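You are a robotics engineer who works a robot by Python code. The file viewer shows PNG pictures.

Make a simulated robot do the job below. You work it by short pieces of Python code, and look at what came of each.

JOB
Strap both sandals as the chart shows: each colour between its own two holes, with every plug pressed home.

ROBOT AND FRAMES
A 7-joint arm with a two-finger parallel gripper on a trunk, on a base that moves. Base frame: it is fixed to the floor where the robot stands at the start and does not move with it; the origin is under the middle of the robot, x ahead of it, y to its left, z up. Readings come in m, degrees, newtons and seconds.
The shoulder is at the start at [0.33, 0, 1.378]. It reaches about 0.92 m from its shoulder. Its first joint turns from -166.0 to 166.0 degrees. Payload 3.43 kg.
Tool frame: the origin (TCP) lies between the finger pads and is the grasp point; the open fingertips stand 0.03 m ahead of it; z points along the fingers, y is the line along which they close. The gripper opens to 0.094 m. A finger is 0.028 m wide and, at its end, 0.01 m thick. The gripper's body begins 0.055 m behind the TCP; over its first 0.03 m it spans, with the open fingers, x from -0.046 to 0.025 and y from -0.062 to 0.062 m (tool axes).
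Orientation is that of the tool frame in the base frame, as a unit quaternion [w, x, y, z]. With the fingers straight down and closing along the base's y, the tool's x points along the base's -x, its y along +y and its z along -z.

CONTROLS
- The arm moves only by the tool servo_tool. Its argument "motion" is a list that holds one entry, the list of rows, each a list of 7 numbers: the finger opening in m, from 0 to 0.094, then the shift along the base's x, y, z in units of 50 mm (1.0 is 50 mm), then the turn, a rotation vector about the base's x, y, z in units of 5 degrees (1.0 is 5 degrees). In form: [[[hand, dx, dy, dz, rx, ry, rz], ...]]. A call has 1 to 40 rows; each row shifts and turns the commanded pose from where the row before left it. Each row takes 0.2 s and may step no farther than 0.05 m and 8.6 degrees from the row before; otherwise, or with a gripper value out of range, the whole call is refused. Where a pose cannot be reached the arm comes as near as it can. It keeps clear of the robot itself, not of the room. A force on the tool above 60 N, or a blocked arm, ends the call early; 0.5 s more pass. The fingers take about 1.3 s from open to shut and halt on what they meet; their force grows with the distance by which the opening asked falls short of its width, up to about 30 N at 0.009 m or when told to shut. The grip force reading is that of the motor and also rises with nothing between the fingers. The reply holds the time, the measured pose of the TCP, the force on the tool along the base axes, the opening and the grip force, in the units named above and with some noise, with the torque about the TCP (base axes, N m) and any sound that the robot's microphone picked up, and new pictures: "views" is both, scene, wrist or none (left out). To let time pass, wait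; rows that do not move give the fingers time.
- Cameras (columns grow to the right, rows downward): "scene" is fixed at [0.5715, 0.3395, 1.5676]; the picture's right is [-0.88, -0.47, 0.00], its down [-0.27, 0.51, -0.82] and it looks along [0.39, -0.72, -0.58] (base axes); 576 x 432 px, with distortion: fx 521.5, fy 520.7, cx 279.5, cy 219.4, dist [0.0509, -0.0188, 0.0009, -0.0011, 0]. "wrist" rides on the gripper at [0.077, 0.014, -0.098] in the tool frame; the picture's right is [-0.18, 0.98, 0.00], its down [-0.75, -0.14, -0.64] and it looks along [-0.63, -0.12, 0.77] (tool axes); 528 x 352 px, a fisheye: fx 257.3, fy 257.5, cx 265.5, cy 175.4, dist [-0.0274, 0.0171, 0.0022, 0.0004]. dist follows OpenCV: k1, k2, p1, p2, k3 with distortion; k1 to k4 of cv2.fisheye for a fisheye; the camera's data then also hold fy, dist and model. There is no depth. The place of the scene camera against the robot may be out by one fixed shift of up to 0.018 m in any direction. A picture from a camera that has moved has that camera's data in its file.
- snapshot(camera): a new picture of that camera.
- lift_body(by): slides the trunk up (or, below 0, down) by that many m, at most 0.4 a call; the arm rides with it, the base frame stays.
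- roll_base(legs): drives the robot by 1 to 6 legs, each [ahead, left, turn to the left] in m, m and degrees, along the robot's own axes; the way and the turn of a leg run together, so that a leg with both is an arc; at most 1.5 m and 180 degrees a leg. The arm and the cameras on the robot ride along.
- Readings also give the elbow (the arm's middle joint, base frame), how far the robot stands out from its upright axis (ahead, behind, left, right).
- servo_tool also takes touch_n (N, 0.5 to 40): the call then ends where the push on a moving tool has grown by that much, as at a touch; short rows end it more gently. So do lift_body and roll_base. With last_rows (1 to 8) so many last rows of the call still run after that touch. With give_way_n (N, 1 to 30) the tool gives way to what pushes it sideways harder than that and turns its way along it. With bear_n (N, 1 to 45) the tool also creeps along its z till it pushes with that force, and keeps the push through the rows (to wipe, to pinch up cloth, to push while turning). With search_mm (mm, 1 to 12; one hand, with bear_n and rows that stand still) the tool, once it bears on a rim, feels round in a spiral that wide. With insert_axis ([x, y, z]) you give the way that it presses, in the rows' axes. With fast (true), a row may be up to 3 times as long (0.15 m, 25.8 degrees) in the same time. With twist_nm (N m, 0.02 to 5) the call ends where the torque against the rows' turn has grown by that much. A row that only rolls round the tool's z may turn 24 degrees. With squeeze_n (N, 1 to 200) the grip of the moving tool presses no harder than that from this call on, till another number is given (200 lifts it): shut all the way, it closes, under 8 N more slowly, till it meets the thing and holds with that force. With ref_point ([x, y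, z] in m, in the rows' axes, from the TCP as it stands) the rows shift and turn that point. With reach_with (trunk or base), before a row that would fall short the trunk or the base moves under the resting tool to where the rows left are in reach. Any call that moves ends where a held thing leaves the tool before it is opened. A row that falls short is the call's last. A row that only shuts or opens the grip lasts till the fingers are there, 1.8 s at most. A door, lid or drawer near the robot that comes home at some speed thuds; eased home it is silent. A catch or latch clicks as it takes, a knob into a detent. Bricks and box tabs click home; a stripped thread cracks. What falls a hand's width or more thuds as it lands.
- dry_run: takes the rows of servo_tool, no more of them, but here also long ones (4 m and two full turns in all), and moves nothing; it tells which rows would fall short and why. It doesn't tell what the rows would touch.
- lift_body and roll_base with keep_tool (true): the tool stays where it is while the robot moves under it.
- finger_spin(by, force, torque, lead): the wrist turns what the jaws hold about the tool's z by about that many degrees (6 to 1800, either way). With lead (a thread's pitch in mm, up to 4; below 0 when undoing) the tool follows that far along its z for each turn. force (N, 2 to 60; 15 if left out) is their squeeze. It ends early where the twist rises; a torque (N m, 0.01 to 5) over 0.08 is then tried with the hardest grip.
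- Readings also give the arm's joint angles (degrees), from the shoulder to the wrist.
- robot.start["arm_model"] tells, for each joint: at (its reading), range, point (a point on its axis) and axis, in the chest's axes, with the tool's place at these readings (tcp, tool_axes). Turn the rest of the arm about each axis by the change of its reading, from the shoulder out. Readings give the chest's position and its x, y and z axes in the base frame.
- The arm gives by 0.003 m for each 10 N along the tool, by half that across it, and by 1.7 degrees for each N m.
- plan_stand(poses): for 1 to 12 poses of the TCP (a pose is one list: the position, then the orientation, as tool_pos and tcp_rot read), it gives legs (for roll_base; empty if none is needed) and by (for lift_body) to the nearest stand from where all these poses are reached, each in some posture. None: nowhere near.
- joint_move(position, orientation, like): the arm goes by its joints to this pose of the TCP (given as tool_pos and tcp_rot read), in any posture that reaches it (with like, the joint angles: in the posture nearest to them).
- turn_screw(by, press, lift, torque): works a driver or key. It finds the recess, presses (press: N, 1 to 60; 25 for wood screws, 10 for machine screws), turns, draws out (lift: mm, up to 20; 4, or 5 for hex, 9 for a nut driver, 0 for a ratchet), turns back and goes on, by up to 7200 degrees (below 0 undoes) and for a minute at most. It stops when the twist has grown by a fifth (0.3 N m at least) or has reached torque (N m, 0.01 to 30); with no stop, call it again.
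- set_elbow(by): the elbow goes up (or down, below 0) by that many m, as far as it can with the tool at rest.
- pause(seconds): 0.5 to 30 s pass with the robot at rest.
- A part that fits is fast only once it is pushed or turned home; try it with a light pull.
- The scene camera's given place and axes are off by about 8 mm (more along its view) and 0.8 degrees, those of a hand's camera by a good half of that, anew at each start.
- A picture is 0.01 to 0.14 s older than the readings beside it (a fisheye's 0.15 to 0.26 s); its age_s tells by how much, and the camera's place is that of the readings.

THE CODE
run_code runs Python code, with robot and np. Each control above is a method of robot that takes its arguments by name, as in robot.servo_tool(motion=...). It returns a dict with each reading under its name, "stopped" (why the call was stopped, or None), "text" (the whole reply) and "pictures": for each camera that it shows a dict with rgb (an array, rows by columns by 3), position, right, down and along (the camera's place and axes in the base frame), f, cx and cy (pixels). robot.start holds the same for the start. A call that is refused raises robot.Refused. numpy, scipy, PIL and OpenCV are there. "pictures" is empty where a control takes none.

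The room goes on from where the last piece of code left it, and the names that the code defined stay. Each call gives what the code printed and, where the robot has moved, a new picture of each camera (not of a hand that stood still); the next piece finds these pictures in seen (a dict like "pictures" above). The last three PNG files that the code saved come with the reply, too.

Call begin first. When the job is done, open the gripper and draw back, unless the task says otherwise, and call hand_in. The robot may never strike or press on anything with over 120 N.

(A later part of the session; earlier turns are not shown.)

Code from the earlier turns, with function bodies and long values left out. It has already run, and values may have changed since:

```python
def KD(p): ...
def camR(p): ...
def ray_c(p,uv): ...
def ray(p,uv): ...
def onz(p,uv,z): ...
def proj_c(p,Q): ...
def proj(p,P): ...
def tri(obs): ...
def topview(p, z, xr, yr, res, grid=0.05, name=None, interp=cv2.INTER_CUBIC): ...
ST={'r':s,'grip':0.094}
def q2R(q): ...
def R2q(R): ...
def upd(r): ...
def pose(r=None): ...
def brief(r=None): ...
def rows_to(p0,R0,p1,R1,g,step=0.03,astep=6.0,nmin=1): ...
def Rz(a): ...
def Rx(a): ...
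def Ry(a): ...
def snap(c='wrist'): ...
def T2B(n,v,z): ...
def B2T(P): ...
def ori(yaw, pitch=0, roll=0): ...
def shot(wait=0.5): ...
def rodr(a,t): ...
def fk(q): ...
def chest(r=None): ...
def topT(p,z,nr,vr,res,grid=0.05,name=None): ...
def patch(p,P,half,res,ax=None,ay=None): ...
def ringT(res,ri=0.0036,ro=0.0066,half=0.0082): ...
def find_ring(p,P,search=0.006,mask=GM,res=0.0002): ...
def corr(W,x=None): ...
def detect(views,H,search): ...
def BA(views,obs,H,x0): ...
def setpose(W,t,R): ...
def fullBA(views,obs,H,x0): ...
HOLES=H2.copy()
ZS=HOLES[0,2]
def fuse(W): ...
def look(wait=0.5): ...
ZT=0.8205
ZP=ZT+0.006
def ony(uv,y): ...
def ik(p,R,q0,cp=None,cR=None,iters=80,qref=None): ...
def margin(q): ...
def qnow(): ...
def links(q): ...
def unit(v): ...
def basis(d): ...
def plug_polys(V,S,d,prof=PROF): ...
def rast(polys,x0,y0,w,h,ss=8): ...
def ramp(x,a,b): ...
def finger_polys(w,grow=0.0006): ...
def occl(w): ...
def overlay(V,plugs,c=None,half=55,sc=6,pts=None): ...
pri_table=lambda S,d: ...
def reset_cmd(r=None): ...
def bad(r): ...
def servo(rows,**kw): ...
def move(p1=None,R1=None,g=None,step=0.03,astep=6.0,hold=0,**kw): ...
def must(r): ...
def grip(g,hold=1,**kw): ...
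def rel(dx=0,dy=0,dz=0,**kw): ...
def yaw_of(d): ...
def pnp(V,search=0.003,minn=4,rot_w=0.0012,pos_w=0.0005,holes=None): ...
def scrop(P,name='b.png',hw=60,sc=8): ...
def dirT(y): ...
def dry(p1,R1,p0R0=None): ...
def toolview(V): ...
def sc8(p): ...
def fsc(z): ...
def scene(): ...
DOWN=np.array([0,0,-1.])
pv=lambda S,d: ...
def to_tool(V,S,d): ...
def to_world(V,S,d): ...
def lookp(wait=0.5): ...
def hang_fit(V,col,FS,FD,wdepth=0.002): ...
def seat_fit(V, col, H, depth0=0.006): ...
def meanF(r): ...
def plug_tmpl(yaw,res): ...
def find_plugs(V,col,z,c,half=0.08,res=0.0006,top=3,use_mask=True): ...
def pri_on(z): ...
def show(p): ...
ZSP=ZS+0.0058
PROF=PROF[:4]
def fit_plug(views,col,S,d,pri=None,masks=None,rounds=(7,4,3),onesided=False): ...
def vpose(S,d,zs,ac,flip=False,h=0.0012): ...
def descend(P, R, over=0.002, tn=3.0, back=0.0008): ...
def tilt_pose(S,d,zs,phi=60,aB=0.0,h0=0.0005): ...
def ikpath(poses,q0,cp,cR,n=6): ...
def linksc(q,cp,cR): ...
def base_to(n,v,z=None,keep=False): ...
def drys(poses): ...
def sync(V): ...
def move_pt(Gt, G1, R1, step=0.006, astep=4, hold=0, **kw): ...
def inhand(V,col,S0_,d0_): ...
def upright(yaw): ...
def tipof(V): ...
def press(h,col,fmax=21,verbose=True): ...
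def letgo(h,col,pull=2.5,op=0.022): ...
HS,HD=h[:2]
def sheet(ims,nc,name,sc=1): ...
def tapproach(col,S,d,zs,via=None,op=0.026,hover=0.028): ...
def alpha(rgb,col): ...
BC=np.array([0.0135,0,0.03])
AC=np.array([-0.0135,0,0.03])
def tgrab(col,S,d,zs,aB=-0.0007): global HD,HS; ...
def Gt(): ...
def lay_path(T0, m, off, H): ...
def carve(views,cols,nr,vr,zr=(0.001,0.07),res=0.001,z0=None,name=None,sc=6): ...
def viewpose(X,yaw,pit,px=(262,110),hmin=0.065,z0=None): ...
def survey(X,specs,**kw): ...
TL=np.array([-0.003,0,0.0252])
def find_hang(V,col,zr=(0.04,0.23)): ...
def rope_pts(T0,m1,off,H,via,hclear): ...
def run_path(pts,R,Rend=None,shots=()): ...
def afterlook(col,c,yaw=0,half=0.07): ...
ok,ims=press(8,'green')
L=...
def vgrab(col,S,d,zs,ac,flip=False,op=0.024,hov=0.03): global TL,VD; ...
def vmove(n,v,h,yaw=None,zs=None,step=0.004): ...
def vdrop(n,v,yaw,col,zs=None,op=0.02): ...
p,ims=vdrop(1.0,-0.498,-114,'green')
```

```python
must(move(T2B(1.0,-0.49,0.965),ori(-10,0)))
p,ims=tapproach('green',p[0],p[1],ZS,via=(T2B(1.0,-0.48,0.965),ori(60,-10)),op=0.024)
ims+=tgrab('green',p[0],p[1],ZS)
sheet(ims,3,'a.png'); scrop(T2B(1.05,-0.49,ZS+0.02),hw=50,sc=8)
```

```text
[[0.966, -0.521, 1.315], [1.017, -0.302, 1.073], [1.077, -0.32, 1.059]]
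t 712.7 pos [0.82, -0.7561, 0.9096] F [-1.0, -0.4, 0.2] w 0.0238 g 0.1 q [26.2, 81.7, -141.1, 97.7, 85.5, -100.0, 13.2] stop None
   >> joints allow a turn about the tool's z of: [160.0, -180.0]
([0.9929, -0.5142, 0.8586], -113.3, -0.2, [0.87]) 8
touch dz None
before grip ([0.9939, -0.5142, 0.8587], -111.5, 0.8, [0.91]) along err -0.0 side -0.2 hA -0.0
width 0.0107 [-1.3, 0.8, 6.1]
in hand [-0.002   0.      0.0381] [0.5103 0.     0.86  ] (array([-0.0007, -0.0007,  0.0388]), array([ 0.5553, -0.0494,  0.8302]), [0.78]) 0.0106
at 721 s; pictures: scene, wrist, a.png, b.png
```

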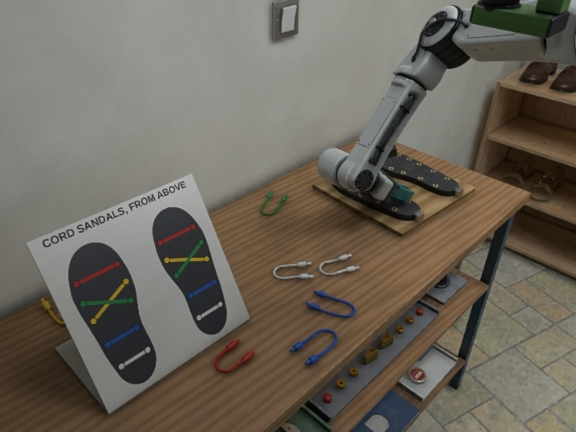

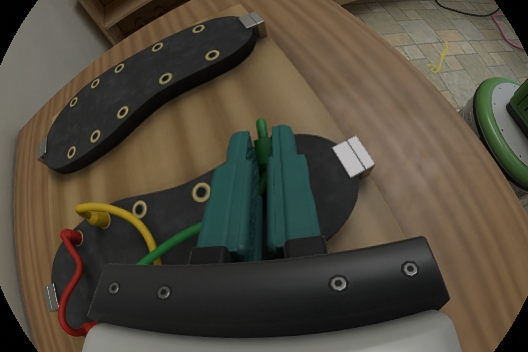

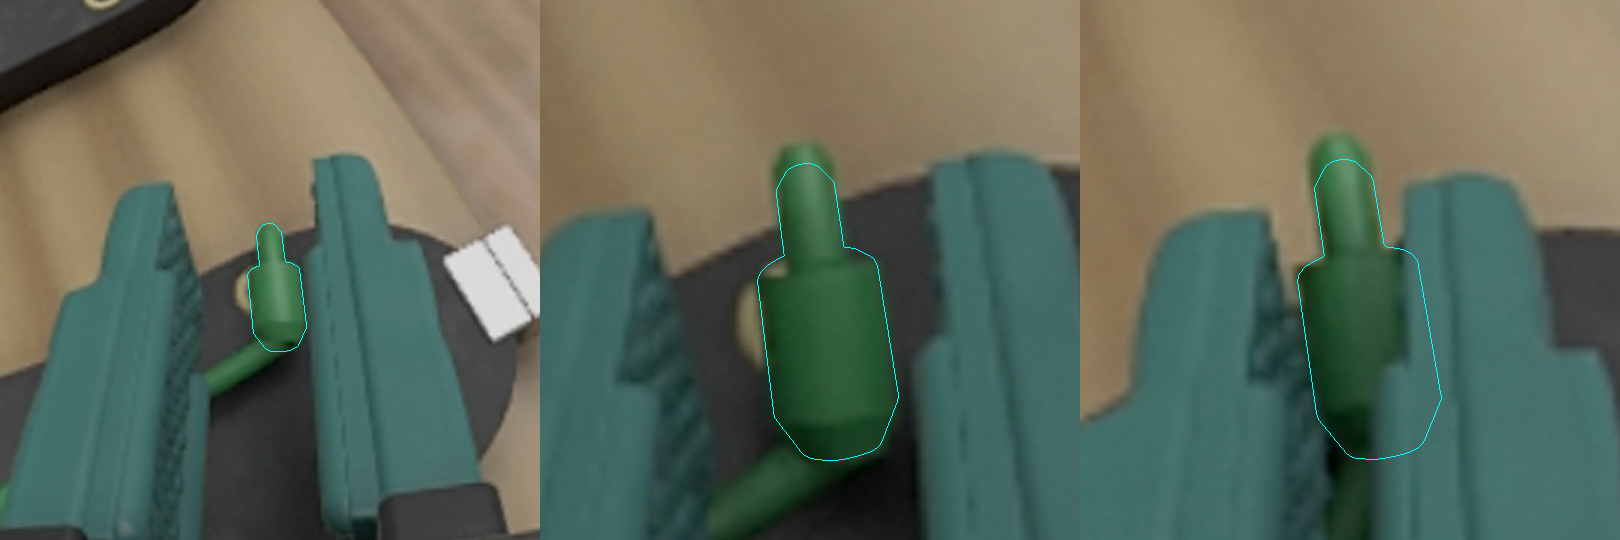

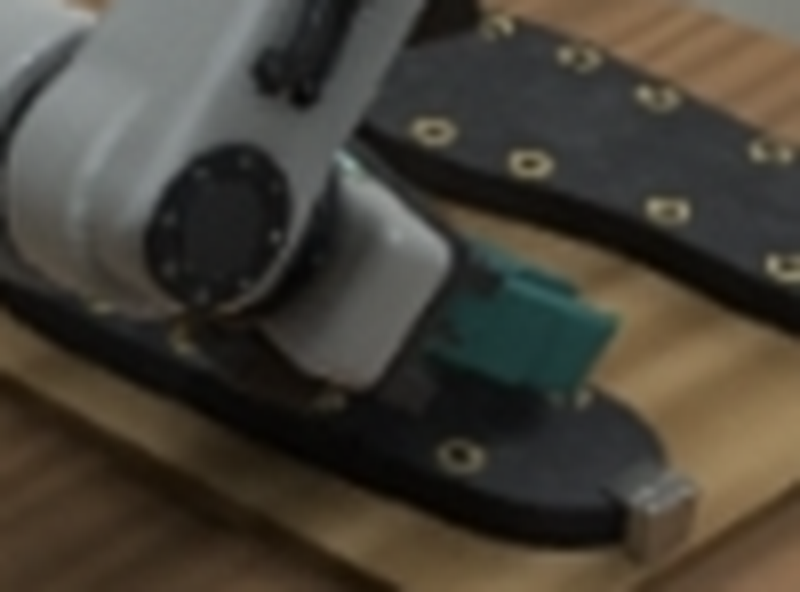

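```python
V=lookp()
G0=HS-0.012*HD
f=fit_plug([toolview(V)],'green',G0+0.012*unit([0.8,0,0.6]),[0.8,0,0.6],lambda S,d:[(S-0.012*d)[1]/0.0002,((S-0.012*d-G0)@np.array([0.866,0,-0.5]))/0.0003,d[1]/0.03],rounds=(5,3)); print(f)
ims=[overlay(toolview(V),[f[:2]],half=45,sc=6)]
p0,R0=ST['cmd']; print(B2T(p0+R0@G0))
R1=ori(76,-60)
must(move_pt(G0,T2B(1.0,-0.478,ZS+0.014),R1,step=0.004,astep=2,touch_n=4))
must(move_pt(G0,T2B(1.004,-0.505,ZS+0.010),R1,step=0.003,touch_n=4))
r=move_pt(G0,T2B(1.004,-0.505,ZS+0.0075),R1,step=0.001,touch_n=3); brief()
grip(0.024); must(rel(dz=0.028,step=0.007)); V=lookp(0.8); sync(V)
c=find_plugs(V,'green',ZSP,T2B(1.0,-0.515,ZSP),half=0.035,top=1)[0]; p=fit_plug([V],'green',c[0],c[1],pri_on(ZSP),rounds=(4,3)); print('laid',show(p))
ims.append(overlay(V,[p[:2]],half=45,sc=6)); sheet(ims,2,'a.png')
```

```text
(array([ 0.0022, -0.0004,  0.0364]), array([ 0.7884, -0.0264,  0.6145]), [0.81])
[ 0.9978 -0.5041  0.869 ]
t 726.4 pos [0.824, -0.7575, 0.8812] F [0.6, 0.4, -0.5] w 0.0106 g 30.4 q [24.2, 79.0, -145.4, 97.4, 77.0, -97.5, 10.2] stop None
   >> joints allow a turn about the tool's z of: [170.0, -180.0]
laid ([1.0004, -0.5175, 0.8585], -98.7, -0.2, [0.88])
at 729 s; pictures: scene, wrist, a.png
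```

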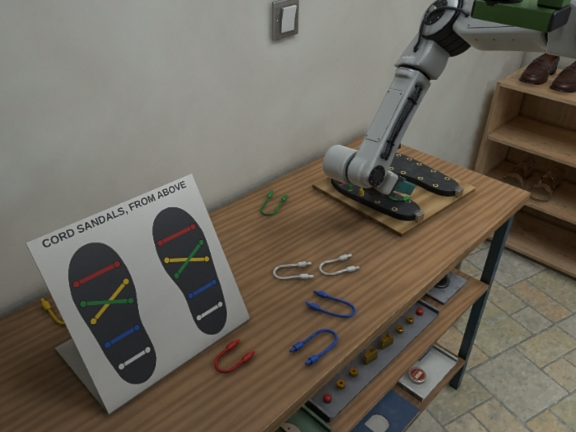

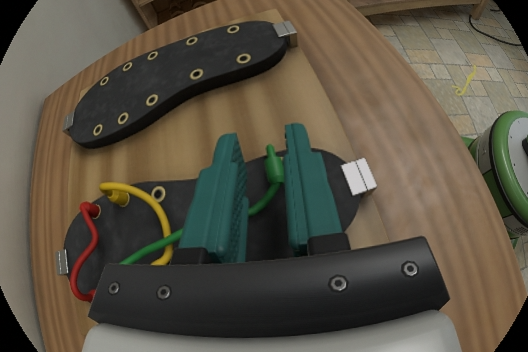

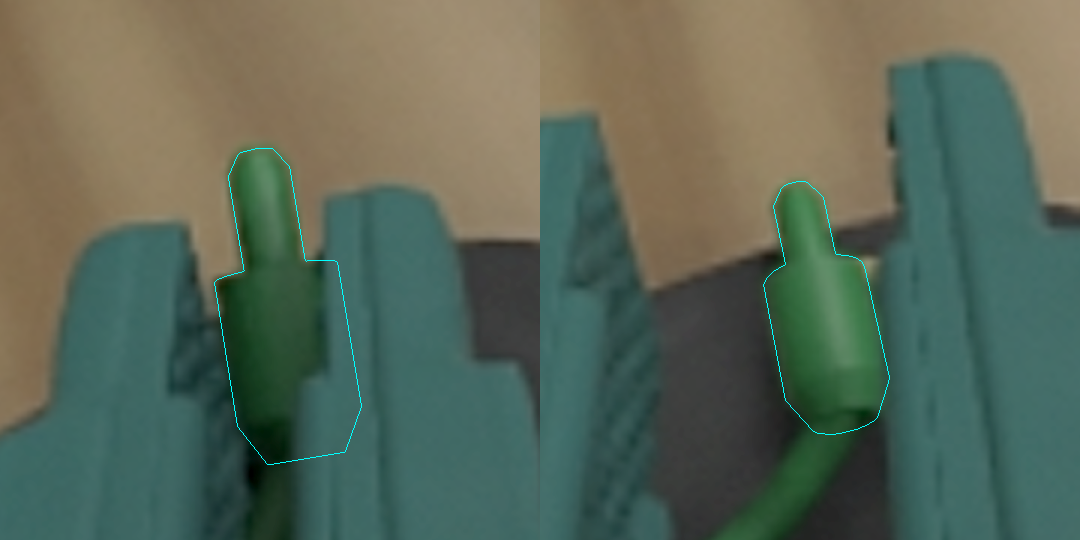

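```python
def inhand(V,col,S0_,d0_,wp=0.08):
    G0=S0_-0.012*d0_
    def pri(S,d):
        G=S-0.012*d; e=G-G0; n=np.cross([0,1.,0],d0_)
        return [G[1]/0.0002,(e@n)/0.0002,(e@d0_)/0.0005,(d@n)/wp,d[1]/0.03]
    return fit_plug([toolview(V)],col,S0_,d0_,pri,rounds=(6,4,3))
def tgrab(col,S,d,zs,aB=-0.0007,lift=0.012):
    global HS,HD
    P,R=tilt_pose(S,d,zs,60,aB)
    dz=descend(P,R,over=0.002,tn=2.5,back=0.0005); print('touch dz',dz)
    for it in range(2):
        V=lookp()
        if V['npnp']<3 and dz is not None and abs(dz)<0.002:
            e=zs+0.0002-(V['tool']+V['toolR']@AC)[2]; V['tool']=V['tool']+[0,0,0.7*e]; V['position']=V['position']+[0,0,0.7*e]
        q=fit_plug([V],col,S,d,lambda S,d:[((S-0.012*d)[2]-zs-0.0059)/0.0002,d[2]/0.06]); dd=unit([d[0],d[1],0]); sd=np.cross([0,0,1.],dd)
        ea=(q[0]-aB*dd-(V['tool']+V['toolR']@BC))@dd; el=(q[0]-0.012*q[1]-V['tool'])@sd
        hA=(V['tool']+V['toolR']@AC)[2]-zs
        print('before grip',show(q),'along err',round(ea*1000,1),'side',round(el*1000,1),'hA',round(hA*1000,1))
        if q[2][0]<0.6 or hA>0.0025 or abs(q[1][2])>0.12:
            sheet([overlay(V,[q[:2]],half=45,sc=8)],1,'a.png'); raise RuntimeError('check the grip')
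        if it==1 or (abs(ea)<0.0007 and abs(el)<0.0015): break
        rel(*(ea*dd+el*sd+[0,0,0.0002]),step=0.002)
    r=grip(0.0); print('width',r['gripper_width'],r['wrist_force'])
    S0_,d0_=to_tool(V,q[0],unit([q[1][0],q[1][1],0])); S0_[1]=0; d0_=unit([d0_[0],0,d0_[2]])
    must(rel(dz=lift,step=0.004)); V2=lookp(); h=inhand(V2,col,S0_,d0_); ang=np.degrees(np.arctan2(h[1][0],h[1][2]))
    print('in hand',S0_,d0_,h,'pitch',round(ang,1),ST['r']['gripper_width'])
    HS,HD=h[:2]
    if abs(ang-30)<4:   # small differences are mostly fit noise
        h2=inhand(V2,col,S0_,d0_,0.02); HS,HD=h2[:2]
    return [overlay(V,[q[:2]],half=45,sc=6),overlay(toolview(V2),[(HS,HD)],half=45,sc=6)]
P,R=tilt_pose(p[0],p[1],ZS); must(move(P+[0,0,0.025],R,g=0.032,hold=2))
ims=tgrab('green',p[0],p[1],ZS)
sheet(ims,2,'a.png')
```

```text
touch dz -0.0008319368544202899
before grip ([1.0002, -0.5176, 0.8583], -97.4, -1.5, [0.9]) along err 0.4 side -0.1 hA -0.1
width 0.0109 [-0.8, 0.2, 1.7]
in hand [-0.002   0.      0.0386] [0.4994 0.     0.8663] (array([-0.0028, -0.0008,  0.0389]), array([ 0.4405, -0.0542,  0.8961]), [0.75]) pitch 26.2 0.0107
at 737 s; pictures: scene, wrist, a.png
```

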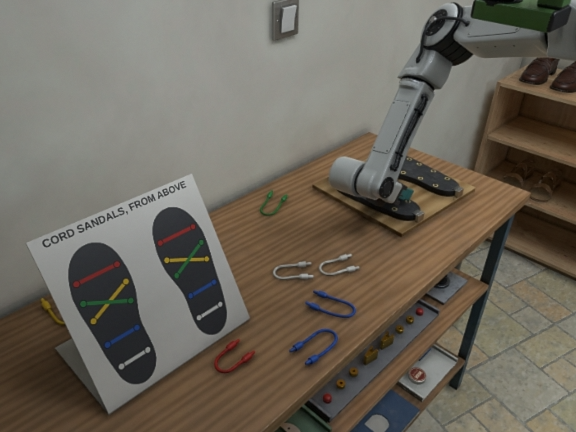

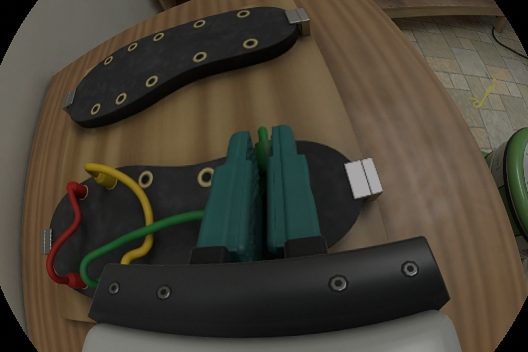

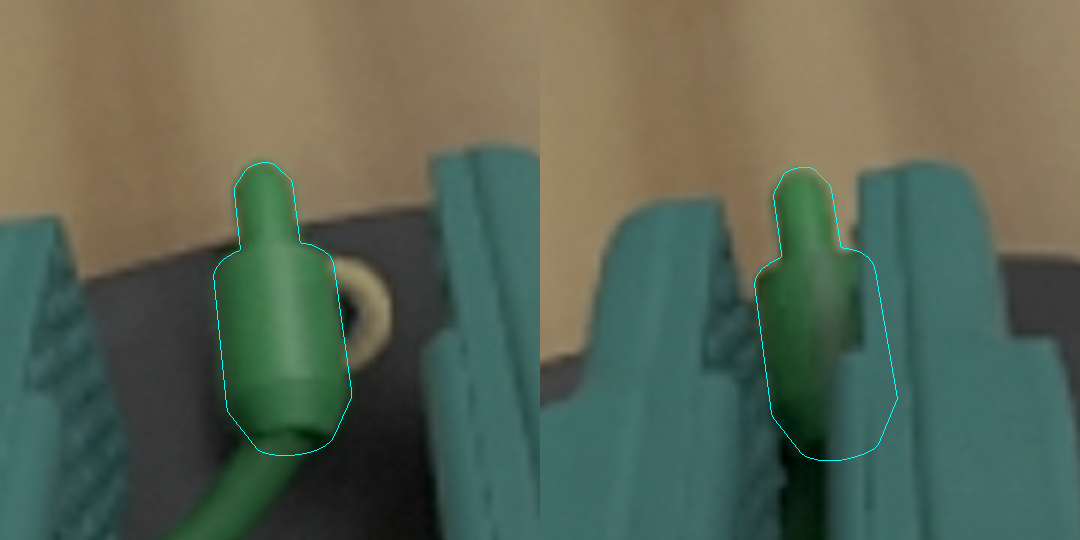

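```python
p0,R0=ST['cmd']; G0=p0+R0@Gt()
must(move_pt(Gt(),G0+T2B(0.015,0,0.025),R0,touch_n=5))
H=HOLES[2]; R=upright(65)
must(move_pt(Gt(),T2B(1.04,-0.535,ZS+0.08),R,astep=4))
must(move_pt(Gt(),T2B(1.085,-0.555,ZS+0.10),R))
must(move_pt(Gt(),H-0.018*dirT(65)+[0,0,0.036],R,step=0.005))
must(move_pt(Gt(),H+[0,0,0.034],R,step=0.004,touch_n=4)); brief()
V=lookp(); h=inhand(V,'green',HS,HD); print(h,HS,HD)
sheet([overlay(V,[to_world(V,HS,HD)],half=90,sc=4,pts=[H])],1,'a.png'); scrop(H+T2B(0,0.03,0.02),hw=45,sc=10)
```

```text
t 750.6 pos [0.8766, -0.8412, 0.9085] F [-0.3, 0.6, 0.6] w 0.0107 g 29.7 q [75.8, 71.6, -114.2, 95.7, 93.2, -49.5, -49.2] stop None
   >> joints allow a turn about the tool's z of: [260.0, -120.0]
(array([-0.0023, -0.0007,  0.0382]), array([ 0.4958, -0.0528,  0.8669]), [0.89]) [-0.0024 -0.0007  0.0384] [ 0.4879 -0.0502  0.8714]
at 751 s; pictures: scene, wrist, a.png, b.png
```

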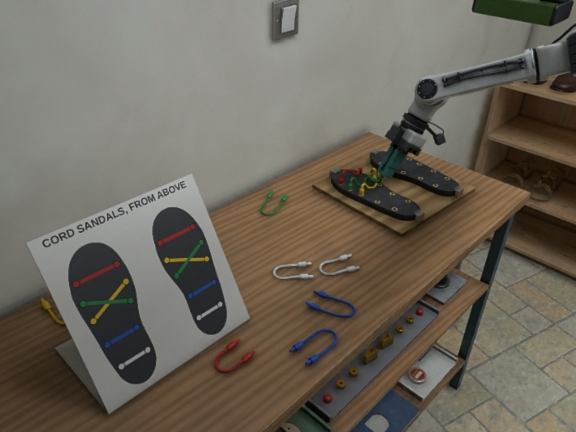

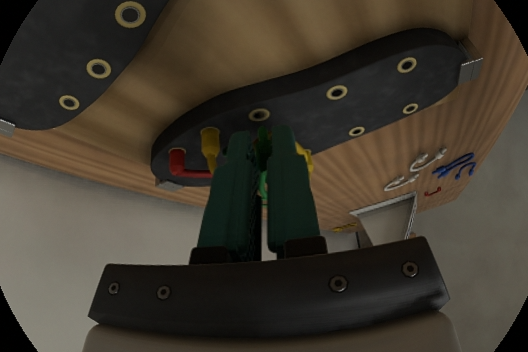

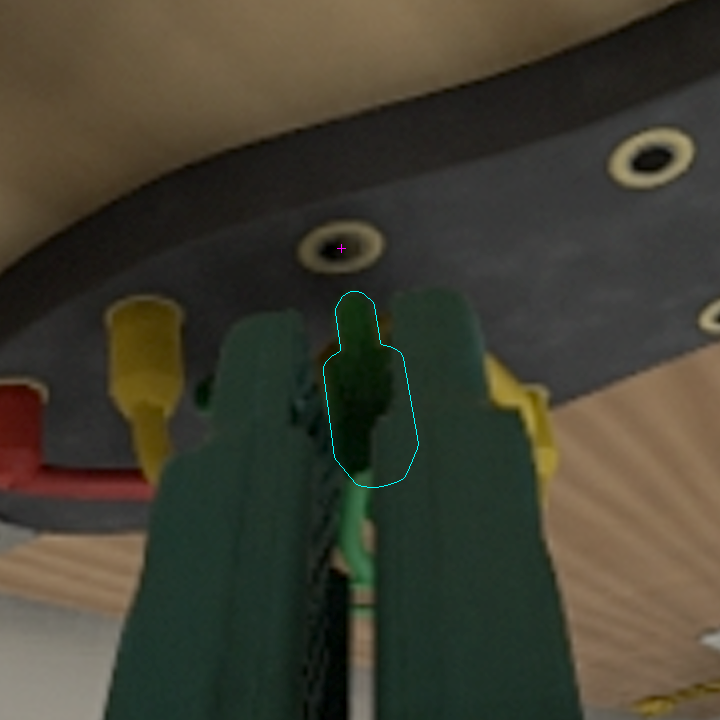

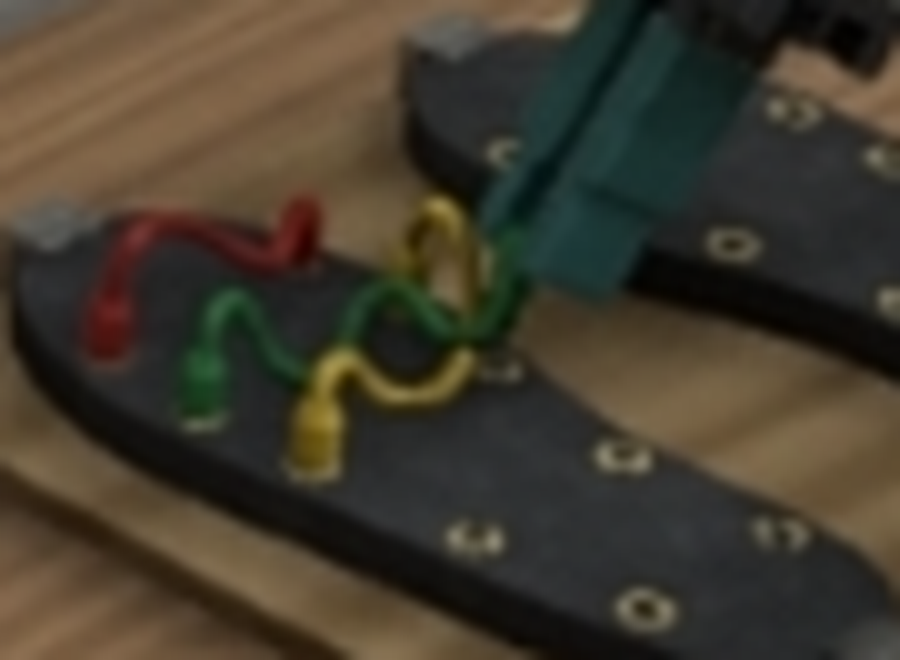

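```python
ok,ims=press(2,'green')
if ok:
    ims+=letgo(2,'green')
    must(move(T2B(1.12,-0.50,0.97),ori(15,-10),g=0.094)); V=lookp(1.0)
    ims.append(topT(V,ZSP,(1.0,1.2),(-0.6,-0.4),0.2/420,0.05))
sheet(ims,4,'a.png'); scrop(H+T2B(0,0.03,0.02),hw=45,sc=10)
```

```text
aligned [-0.1866 -0.6506  0.2409] rings 7 axis [-0.0023 -0.0028 -1.    ]
depth,Fz,Flat [(-1.6, 0.4, 0.5), (0.3, 0.2, 0.4), (2.1, 1.3, 1.6), (2.9, 2.5, 0.9), (3.2, 2.8, 1.4), (5.5, 3.3, 1.6), (6.4, 5.1, 0.8), (6.9, 6.8, 0.7), (7.1, 7.8, 0.3), (8.0, 10.5, 1.0), (8.5, 12.0, 0.9), (10.9, 9.6, 0.4), (12.4, 9.4, 0.6), (12.5, 12.9, 1.0), (12.6, 17.8, 1.5), (12.6, 19.9, 1.3), (12.7, 22.1, 1.8)] offset [  0.4888   0.0654 -12.6629] w 0.0107 ok True
pull -5.0 rise mm -0.02
seat gap mm 0.72 [0.92]
at 800 s; pictures: scene, wrist, a.png, b.png
```

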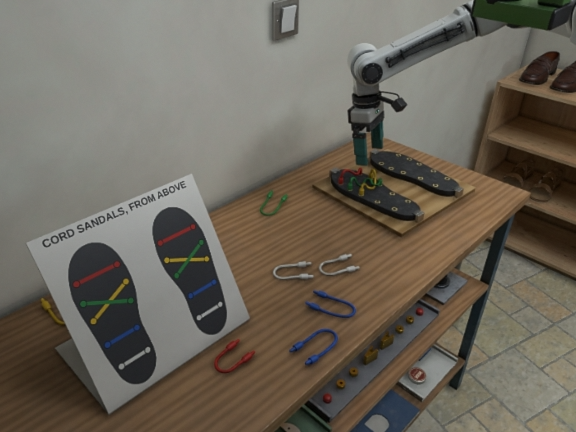

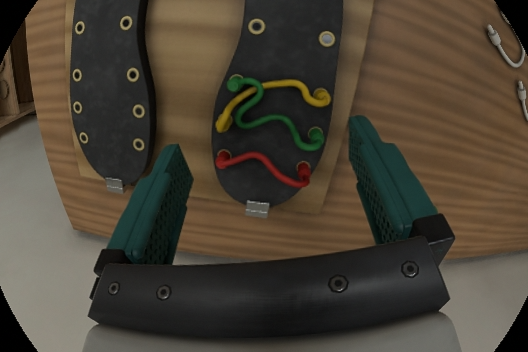

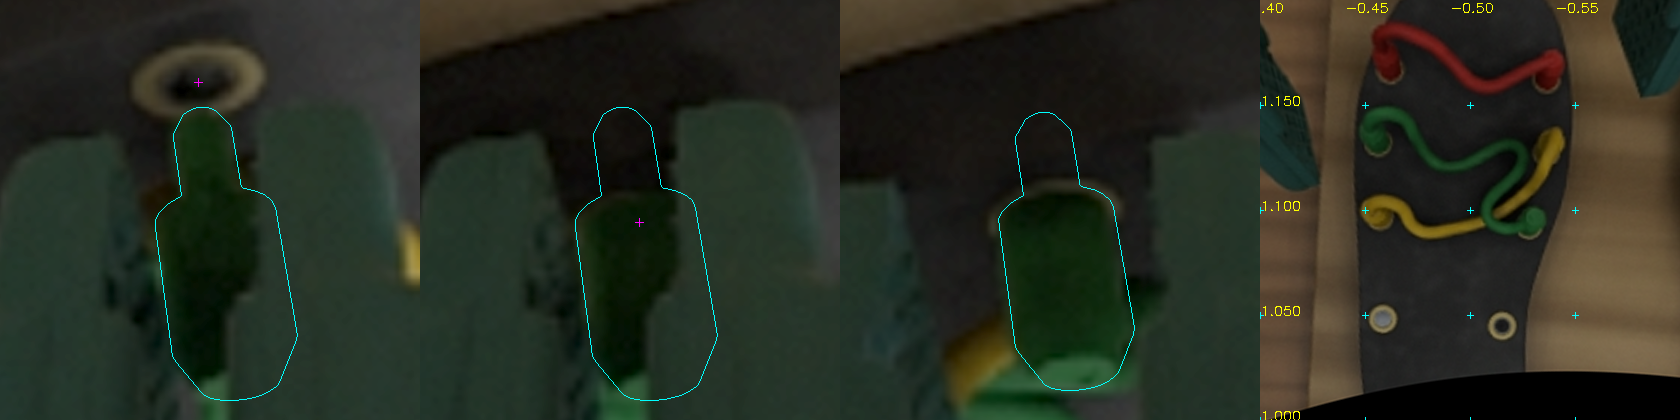

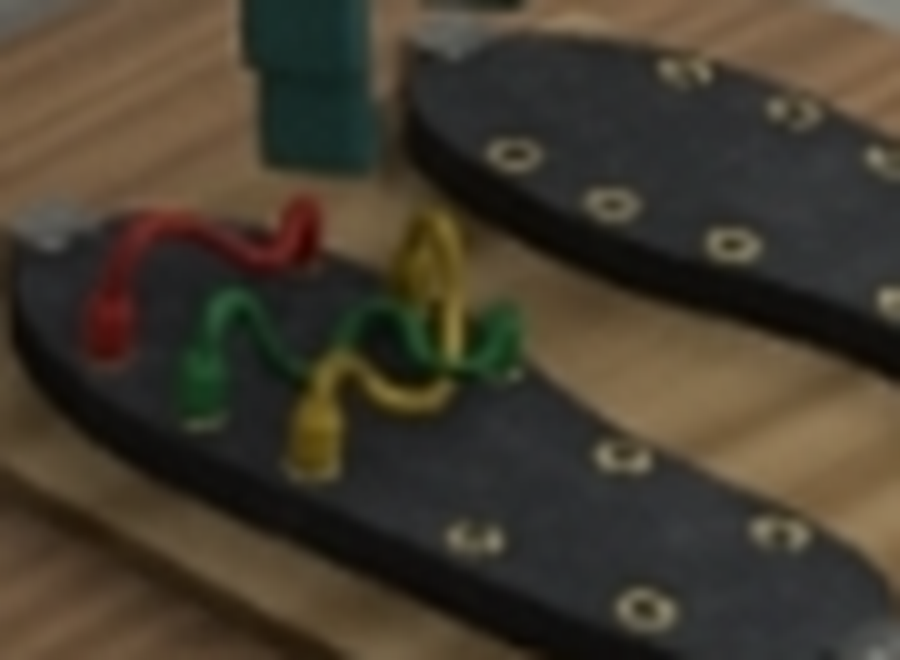

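```python
must(move(T2B(1.0,-0.30,0.98),ori(0,0),g=0.094))
base_to(0.60,-0.30,1.375,keep=True)
must(move(T2B(0.90,-0.03,0.94),ori(0,-5))); A2=look(); brief()
L=[fit_plug([A2],'blue',q[0],q[1],pri_on(ZP)) for q in find_plugs(A2,'blue',ZP,T2B(0.865,0.0,ZP),half=0.05,top=2)]
for q in L: print(show(q))
q=max(L,key=lambda q:B2T(q[0])[0])
sheet([overlay(A2,[l[:2] for l in L],half=90,sc=3)],2,'a.png')
P,R=tilt_pose(q[0],q[1],ZT); print(drys([(T2B(0.9,-0.06,0.94),ori(-50,-20)),(P+[0,0,0.07],R),(P,R)]))
```

```text
chest [ 0.6001 -0.3011  1.3766]
t 807.0 pos [0.8524, -0.2906, 0.9404] F [0.1, 0.1, -0.8] w 0.0938 g 0.0 q [17.1, 66.6, -113.6, 118.3, 62.8, -80.7, 107.9] stop None
   >> mean force: [-0.17, 0.19, -0.18]
([0.8425, 0.0203, 0.8265], 84.7, 0.1, [0.96])
([0.8823, 0.0173, 0.8265], 84.5, -0.0, [0.95])
every row is in reach
at 807 s; pictures: scene, wrist, a.png
```

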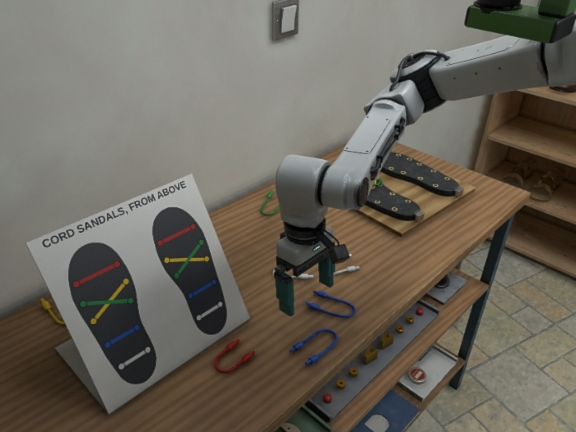

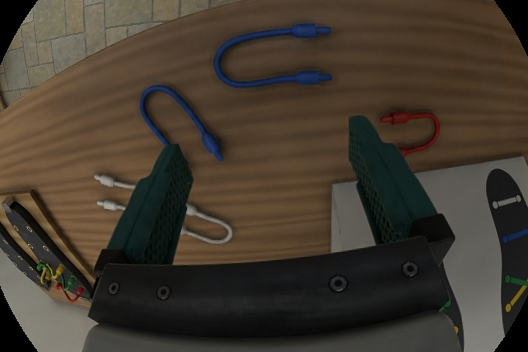

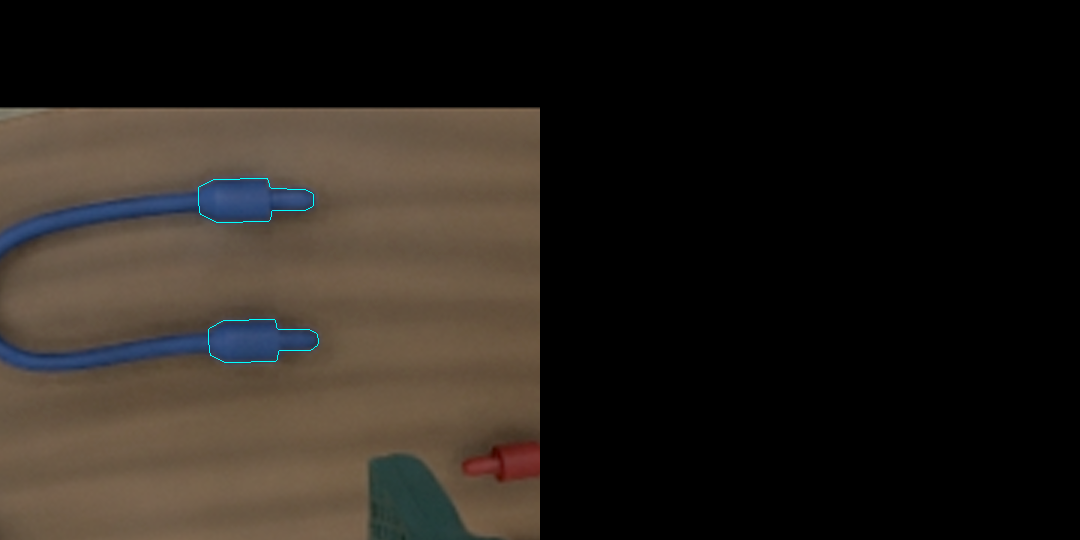

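```python
q=min(L,key=lambda q:B2T(q[0])[0])
p,ims=tapproach('blue',q[0],q[1],ZT,via=(T2B(0.88,-0.06,0.94),ori(-50,-20)))
ims+=tgrab('blue',p[0],p[1],ZT)
must(rel(*T2B(0.02,-0.04,0.19),step=0.012))
R=upright(0); G1=T2B(0.97,-0.22,1.04); print(drys([(G1-R@Gt(),R)]))
must(move_pt(Gt(),G1,R,step=0.01,astep=4,hold=3)); brief()
sheet(ims,3,'a.png')
```

```text
[[0.644, -0.479, 1.053], [0.765, -0.171, 1.05], [0.823, -0.189, 1.028]]
t 814.4 pos [0.8002, -0.2583, 0.875] F [0.1, 0.2, 0.2] w 0.0257 g 0.0 q [77.7, 35.2, -146.6, 117.1, 39.8, -29.1, 155.4] stop None
   >> joints allow a turn about the tool's z of: [20.0, -360.0]
([0.8432, 0.0202, 0.8264], 86.4, 0.1, [0.96]) 0
touch dz None
before grip ([0.8427, 0.0209, 0.827], 86.3, 3.1, [0.96]) along err 0.0 side 1.6 hA 0.2
before grip ([0.8426, 0.0206, 0.827], 86.4, 3.0, [0.96]) along err -0.2 side -0.6 hA 0.0
width 0.0102 [0.3, -0.5, 1.9]
in hand [-0.0015  0.      0.0377] [0.5003 0.     0.8659] (array([-0.0008, -0.0003,  0.0375]), array([ 0.5534, -0.022 ,  0.8327]), [0.9]) pitch 33.6 0.0102
every row is in reach
t 834.4 pos [0.8439, -0.4874, 1.0601] F [0.2, 0.2, -0.5] w 0.0104 g 30.2 q [67.4, 41.5, -120.0, 146.6, 8.4, -106.8, 69.3] stop None
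   >> mean force: [0.15, -0.1, -0.53] | joints allow a turn about the tool's z of: [140.0, -240.0]
at 834 s; pictures: scene, wrist, a.png
```

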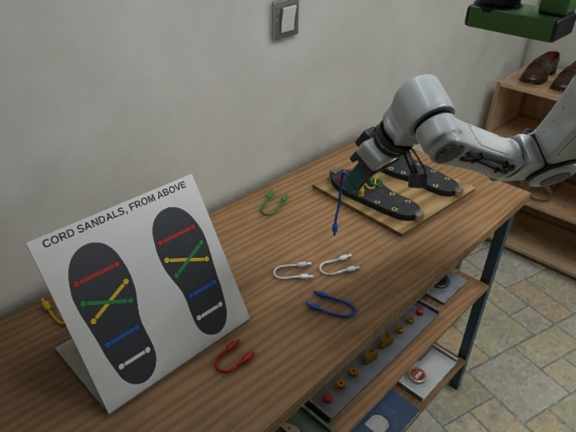

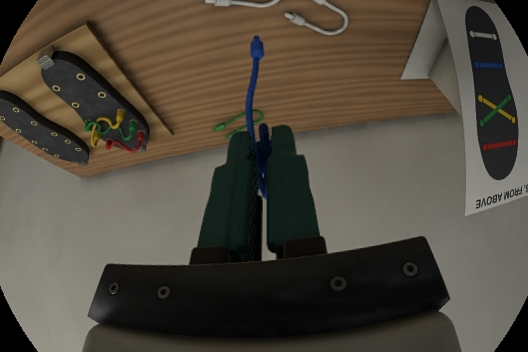

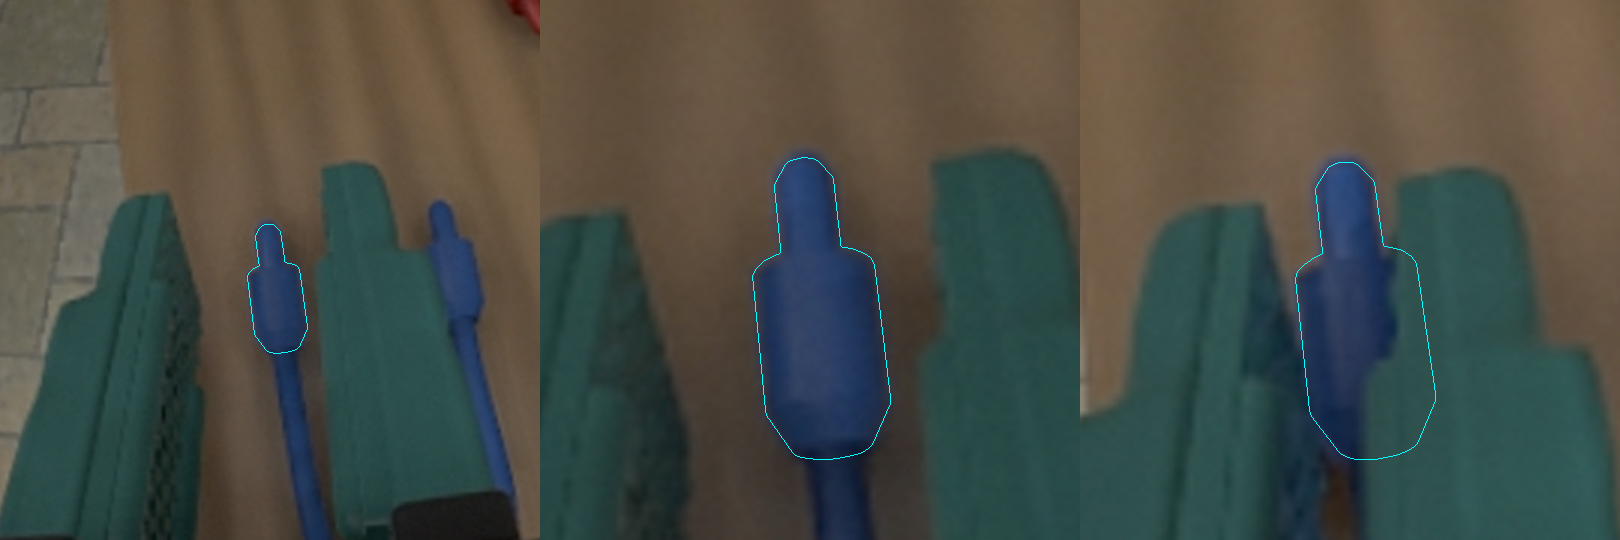

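```python
_a0=alpha
def alpha(rgb,col):
    if col=='blue':
        f=rgb.astype(np.float32); return ramp((f[...,2]-f[...,1])/(f.sum(2)+12),0.02,0.2)
    return _a0(rgb,col)
print(HS,HD)
must(move_pt(Gt(),T2B(1.0,-0.40,1.04),upright(20),step=0.01,astep=3))
base_to(0.63,-0.39,1.375,keep=True)
R=upright(85); must(move_pt(Gt(),T2B(0.99,-0.52,1.03),R,step=0.008,astep=3,hold=3)); brief()
V=lookp(2.0); print(inhand(V,'blue',HS,HD))
f,off=find_hang(V,'blue'); print(show(f),B2T(off)); Sv=scene()
sheet([overlay(V,[f[:2],to_world(V,HS,HD)],c=(262,100),half=90,sc=3),overlay(Sv,[f[:2]],c=proj(Sv,f[0]+[0,0,0.07])[0],half=45,sc=6)],2,'a.png')
```

```text
[-0.0011 -0.0004  0.0381] [ 0.5096 -0.0268  0.86  ]
chest [ 0.6295 -0.3897  1.3765]
t 849.0 pos [0.7881, -0.8046, 1.051] F [0.2, -0.4, 0.3] w 0.0103 g 30.1 q [93.2, 49.9, -85.1, 123.3, 84.8, -99.5, -55.1] stop None
   >> mean force: [0.11, -0.17, -0.19] | joints allow a turn about the tool's z of: [230.0, -110.0]
(array([-0.0017,  0.    ,  0.0382]), array([ 0.4703, -0.0025,  0.8825]), [0.79])
([0.9941, -0.501, 0.9084], 73.3, -80.8, [0.85]) [ 0.0048  0.0195 -0.1345]
at 851 s; pictures: scene, wrist, a.png
```

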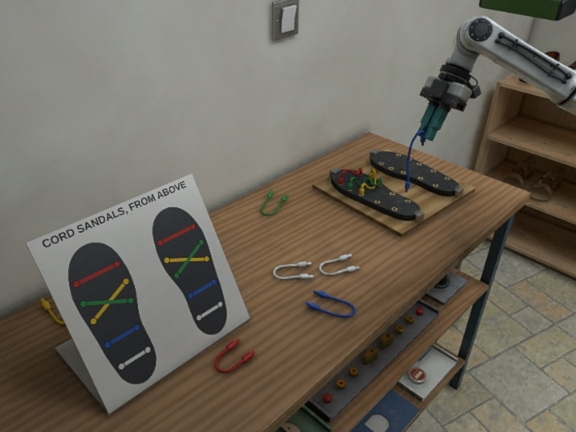

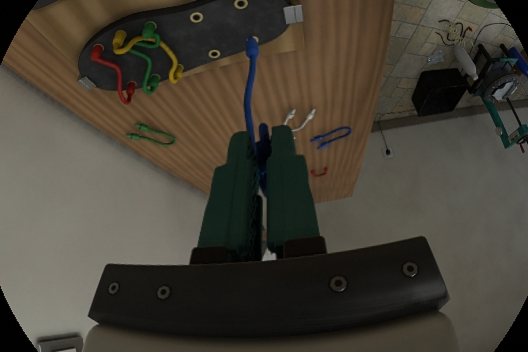

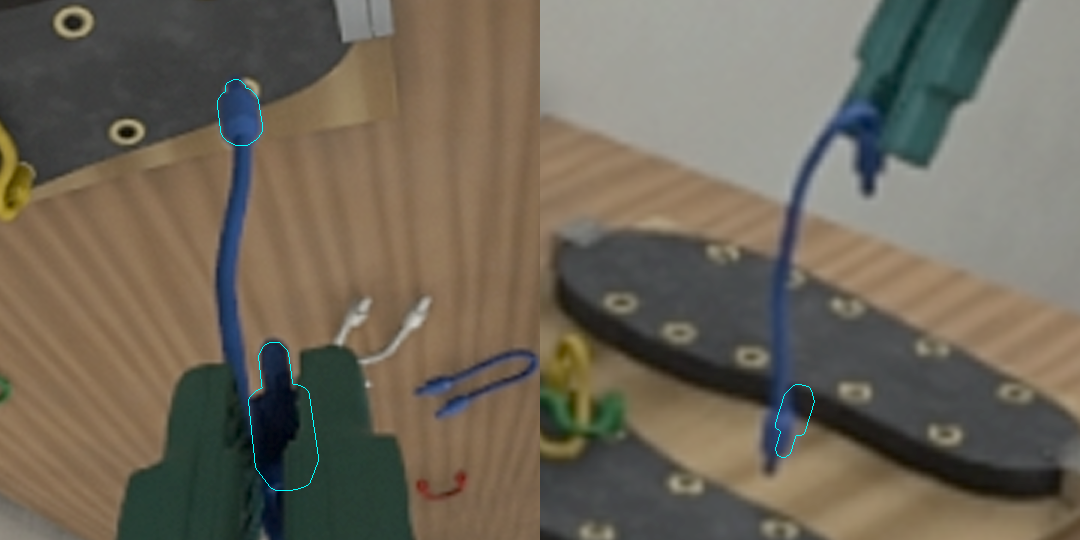

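```python
HS=np.array([-0.0016,-0.0001,0.038]); HD=unit([0.497,-0.008,0.868])
def hang2(V,Sv,col):
    f,off=find_hang(V,col); G=V['tool']+V['toolR']@Gt(); c=f[0]-0.005*f[1]; u=unit(c-V['position']); A=alpha(Sv['rgb'],col); best=(-1,0)
    for t in np.arange(-0.025,0.03,0.002):
        S=c+t*u+0.005*DOWN; pl=plug_polys(Sv,S,DOWN,PROF); lo=np.floor(pl.reshape(-1,2).min(0)).astype(int)-2; hi=np.ceil(pl.reshape(-1,2).max(0)).astype(int)+2
        M=rast(pl,lo[0],lo[1],hi[0]-lo[0],hi[1]-lo[1],4); a_=A[lo[1]:hi[1],lo[0]:hi[0]]; sc=np.minimum(M,a_).sum()/np.maximum(M,a_).sum()
        if sc>best[0]: best=(sc,t)
    t=best[1] if best[0]>0.35 else 0.006
    S=c+t*u+0.005*DOWN; print('scene score',np.round(best,3)); return (S,DOWN),S+0.012*DOWN-G
f,off=hang2(V,Sv,'blue'); print(B2T(off))
H=HOLES[1]; z=np.array([0,0,1.]); m=dirT(88); T0=T2B(0.985,-0.516,ZS); G0=T0-off; Lh=-off[2]
pts=[G0-0.006*m+0.02*z,G0-0.006*m+0.006*z,G0+0.003*m-0.001*z,G0+0.016*m-0.005*z,G0+0.03*m-0.014*z,G0+0.045*m-0.028*z,G0+0.065*m-0.042*z,
     G0+0.08*m+T2B(0.015,0,-0.06),G0+0.08*m+T2B(0.04,0,-0.08),T2B(1.045,-0.485,ZS+0.052),H+0.036*z]
print(B2T(np.array(pts)).round(3)); R=upright(88)
t=drys([(p_-R@Gt(),R) for p_ in pts]+[(pts[-1]-[0,0,0.026]-R@Gt(),R)]); print(t); assert 'every row' in t
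ims=run_path(pts,R,shots=(3,5,6,7,8)); brief()
V=lookp(1.0); h=inhand(V,'blue',HS,HD); print(h,V['npnp'])
sheet(ims+[overlay(V,[to_world(V,HS,HD)],half=100,sc=2,pts=[H])],3,'a.png',1.3); scrop(T2B(1.02,-0.49,ZS+0.02),hw=50,sc=10)
```

```text
scene score [0.521 0.007]
[ 0.005   0.0216 -0.1408]
[[ 0.98  -0.544  1.013]
 [ 0.98  -0.544  0.999]
 [ 0.98  -0.535  0.992]
 [ 0.981 -0.522  0.988]
 [ 0.981 -0.508  0.979]
 [ 0.982 -0.493  0.965]
 [ 0.982 -0.473  0.951]
 [ 0.998 -0.458  0.933]
 [ 1.023 -0.458  0.913]
 [ 1.045 -0.485  0.905]
 [ 1.045 -0.516  0.889]]
every row is in reach
t 877.6 pos [0.8424, -0.8166, 0.9103] F [0.0, -0.4, -0.3] w 0.0103 g 30.0 q [83.0, 46.4, -93.4, 99.8, 74.8, -85.2, -71.5] stop None
   >> joints allow a turn about the tool's z of: [260.0, -100.0]
(array([-0.0012, -0.0001,  0.0379]), array([ 0.5266, -0.0131,  0.85  ]), [0.75]) 3
at 879 s; pictures: scene, wrist, a.png, b.png
```

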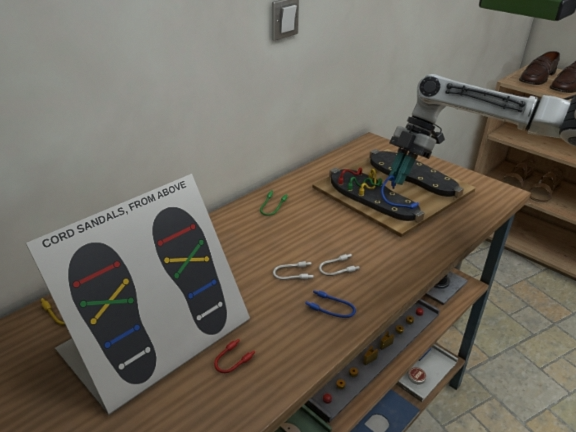

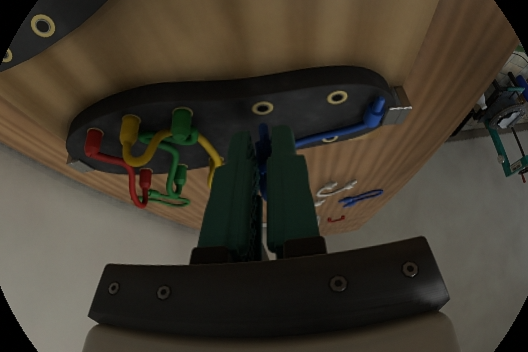

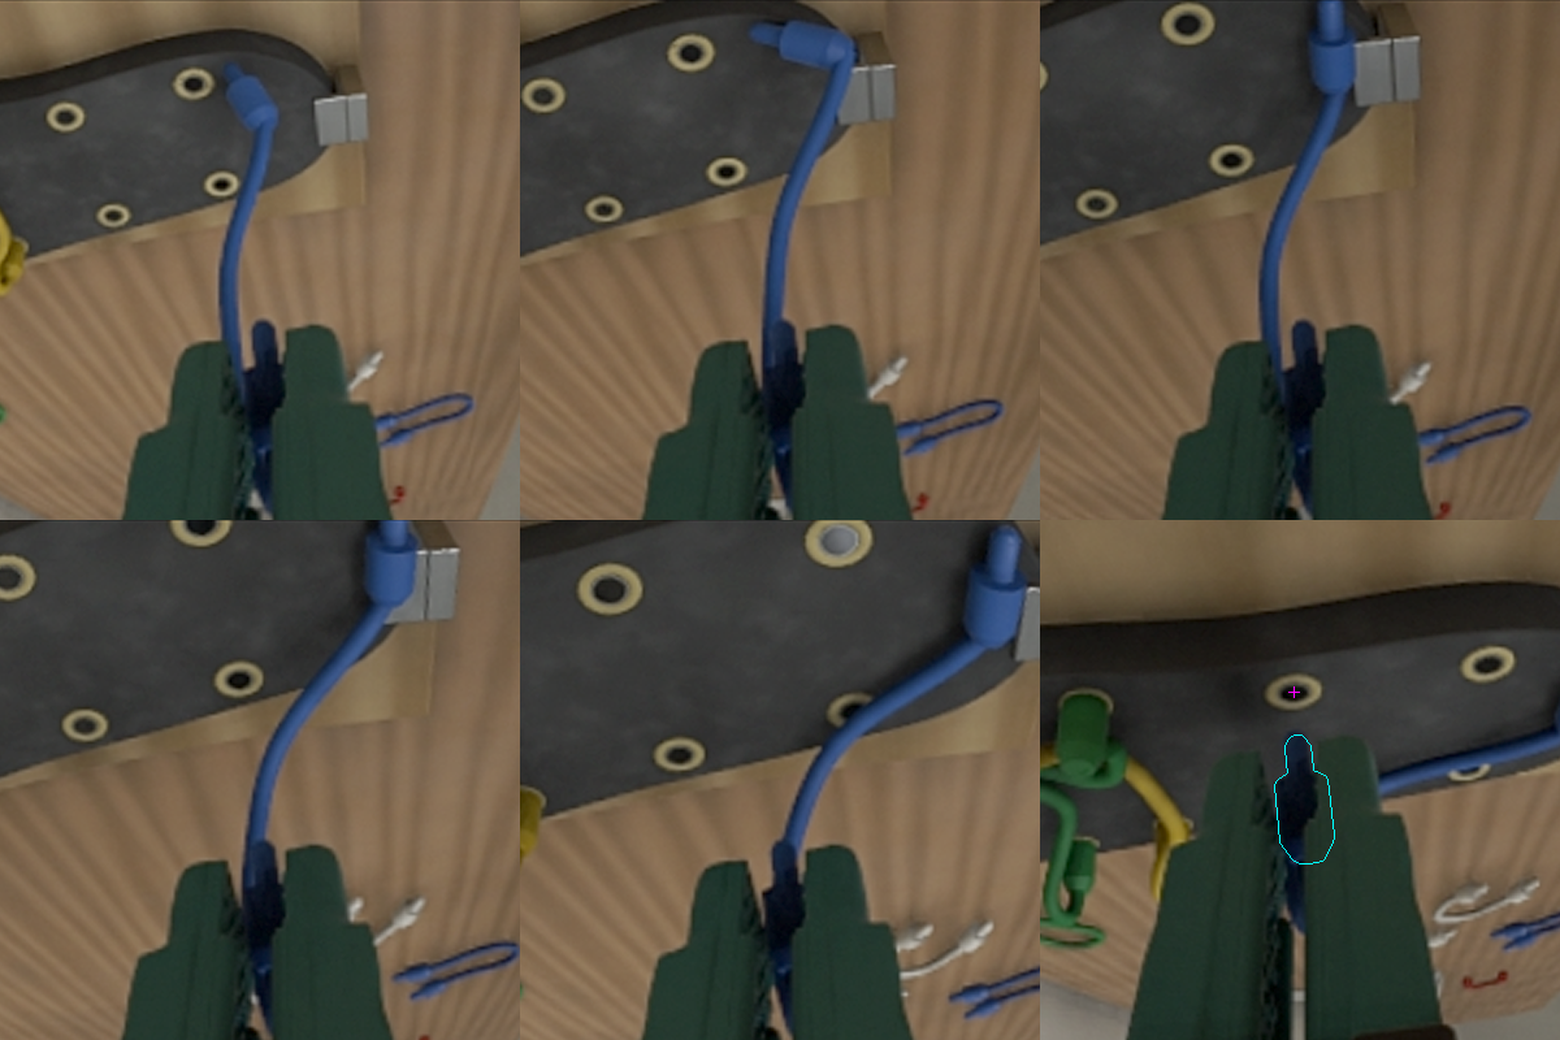

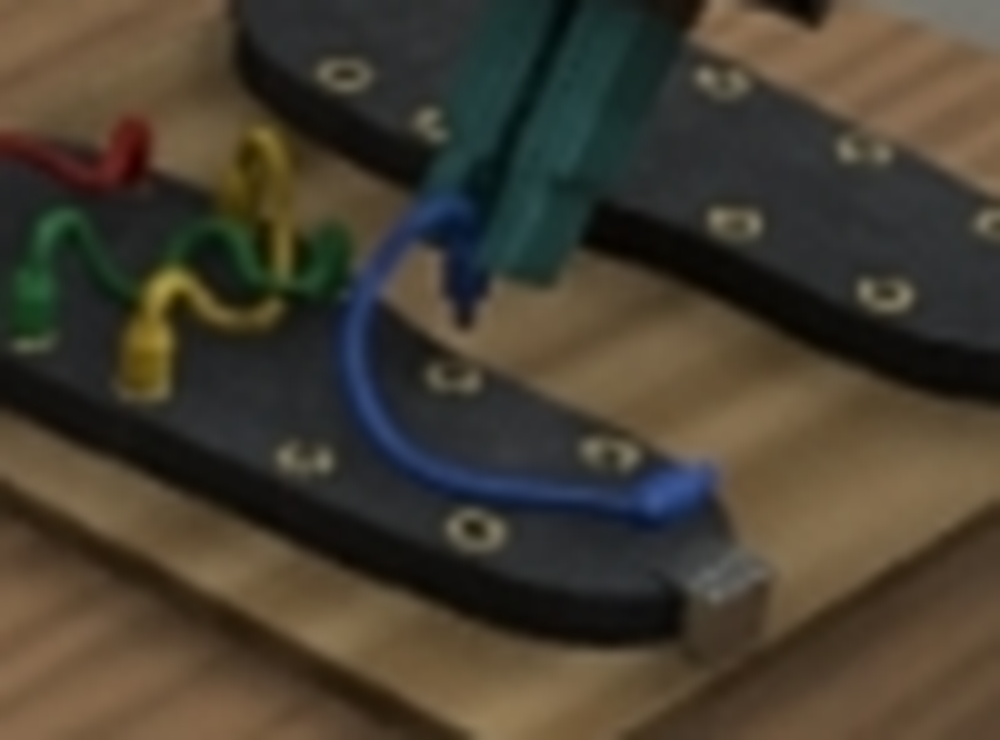

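```python
ok,ims=press(1,'blue')
if ok:
    ims+=letgo(1,'blue'); sheet(ims,3,'a.png')
    V,L,im2=afterlook('blue',T2B(0.98,-0.495,ZSP),yaw=20,half=0.05); sheet(im2,2,'b.png')
scrop(T2B(1.02,-0.49,ZS+0.02),'c.png',hw=50,sc=8)
```

```text
aligned [0.3368 0.282  0.5096] rings 2 axis [-0.0014 -0.0013 -1.    ]
on the rim?
depth,Fz,Flat [(-1.3, 0.2, 0.1), (0.1, 0.3, 0.4), (0.8, 0.1, 0.2), (1.2, 2.9, 0.7), (1.5, 8.4, 1.2)] offset [-0.1125  0.1951 -1.4857] w 0.0103 ok False
at 890 s; pictures: scene, wrist, c.png
```

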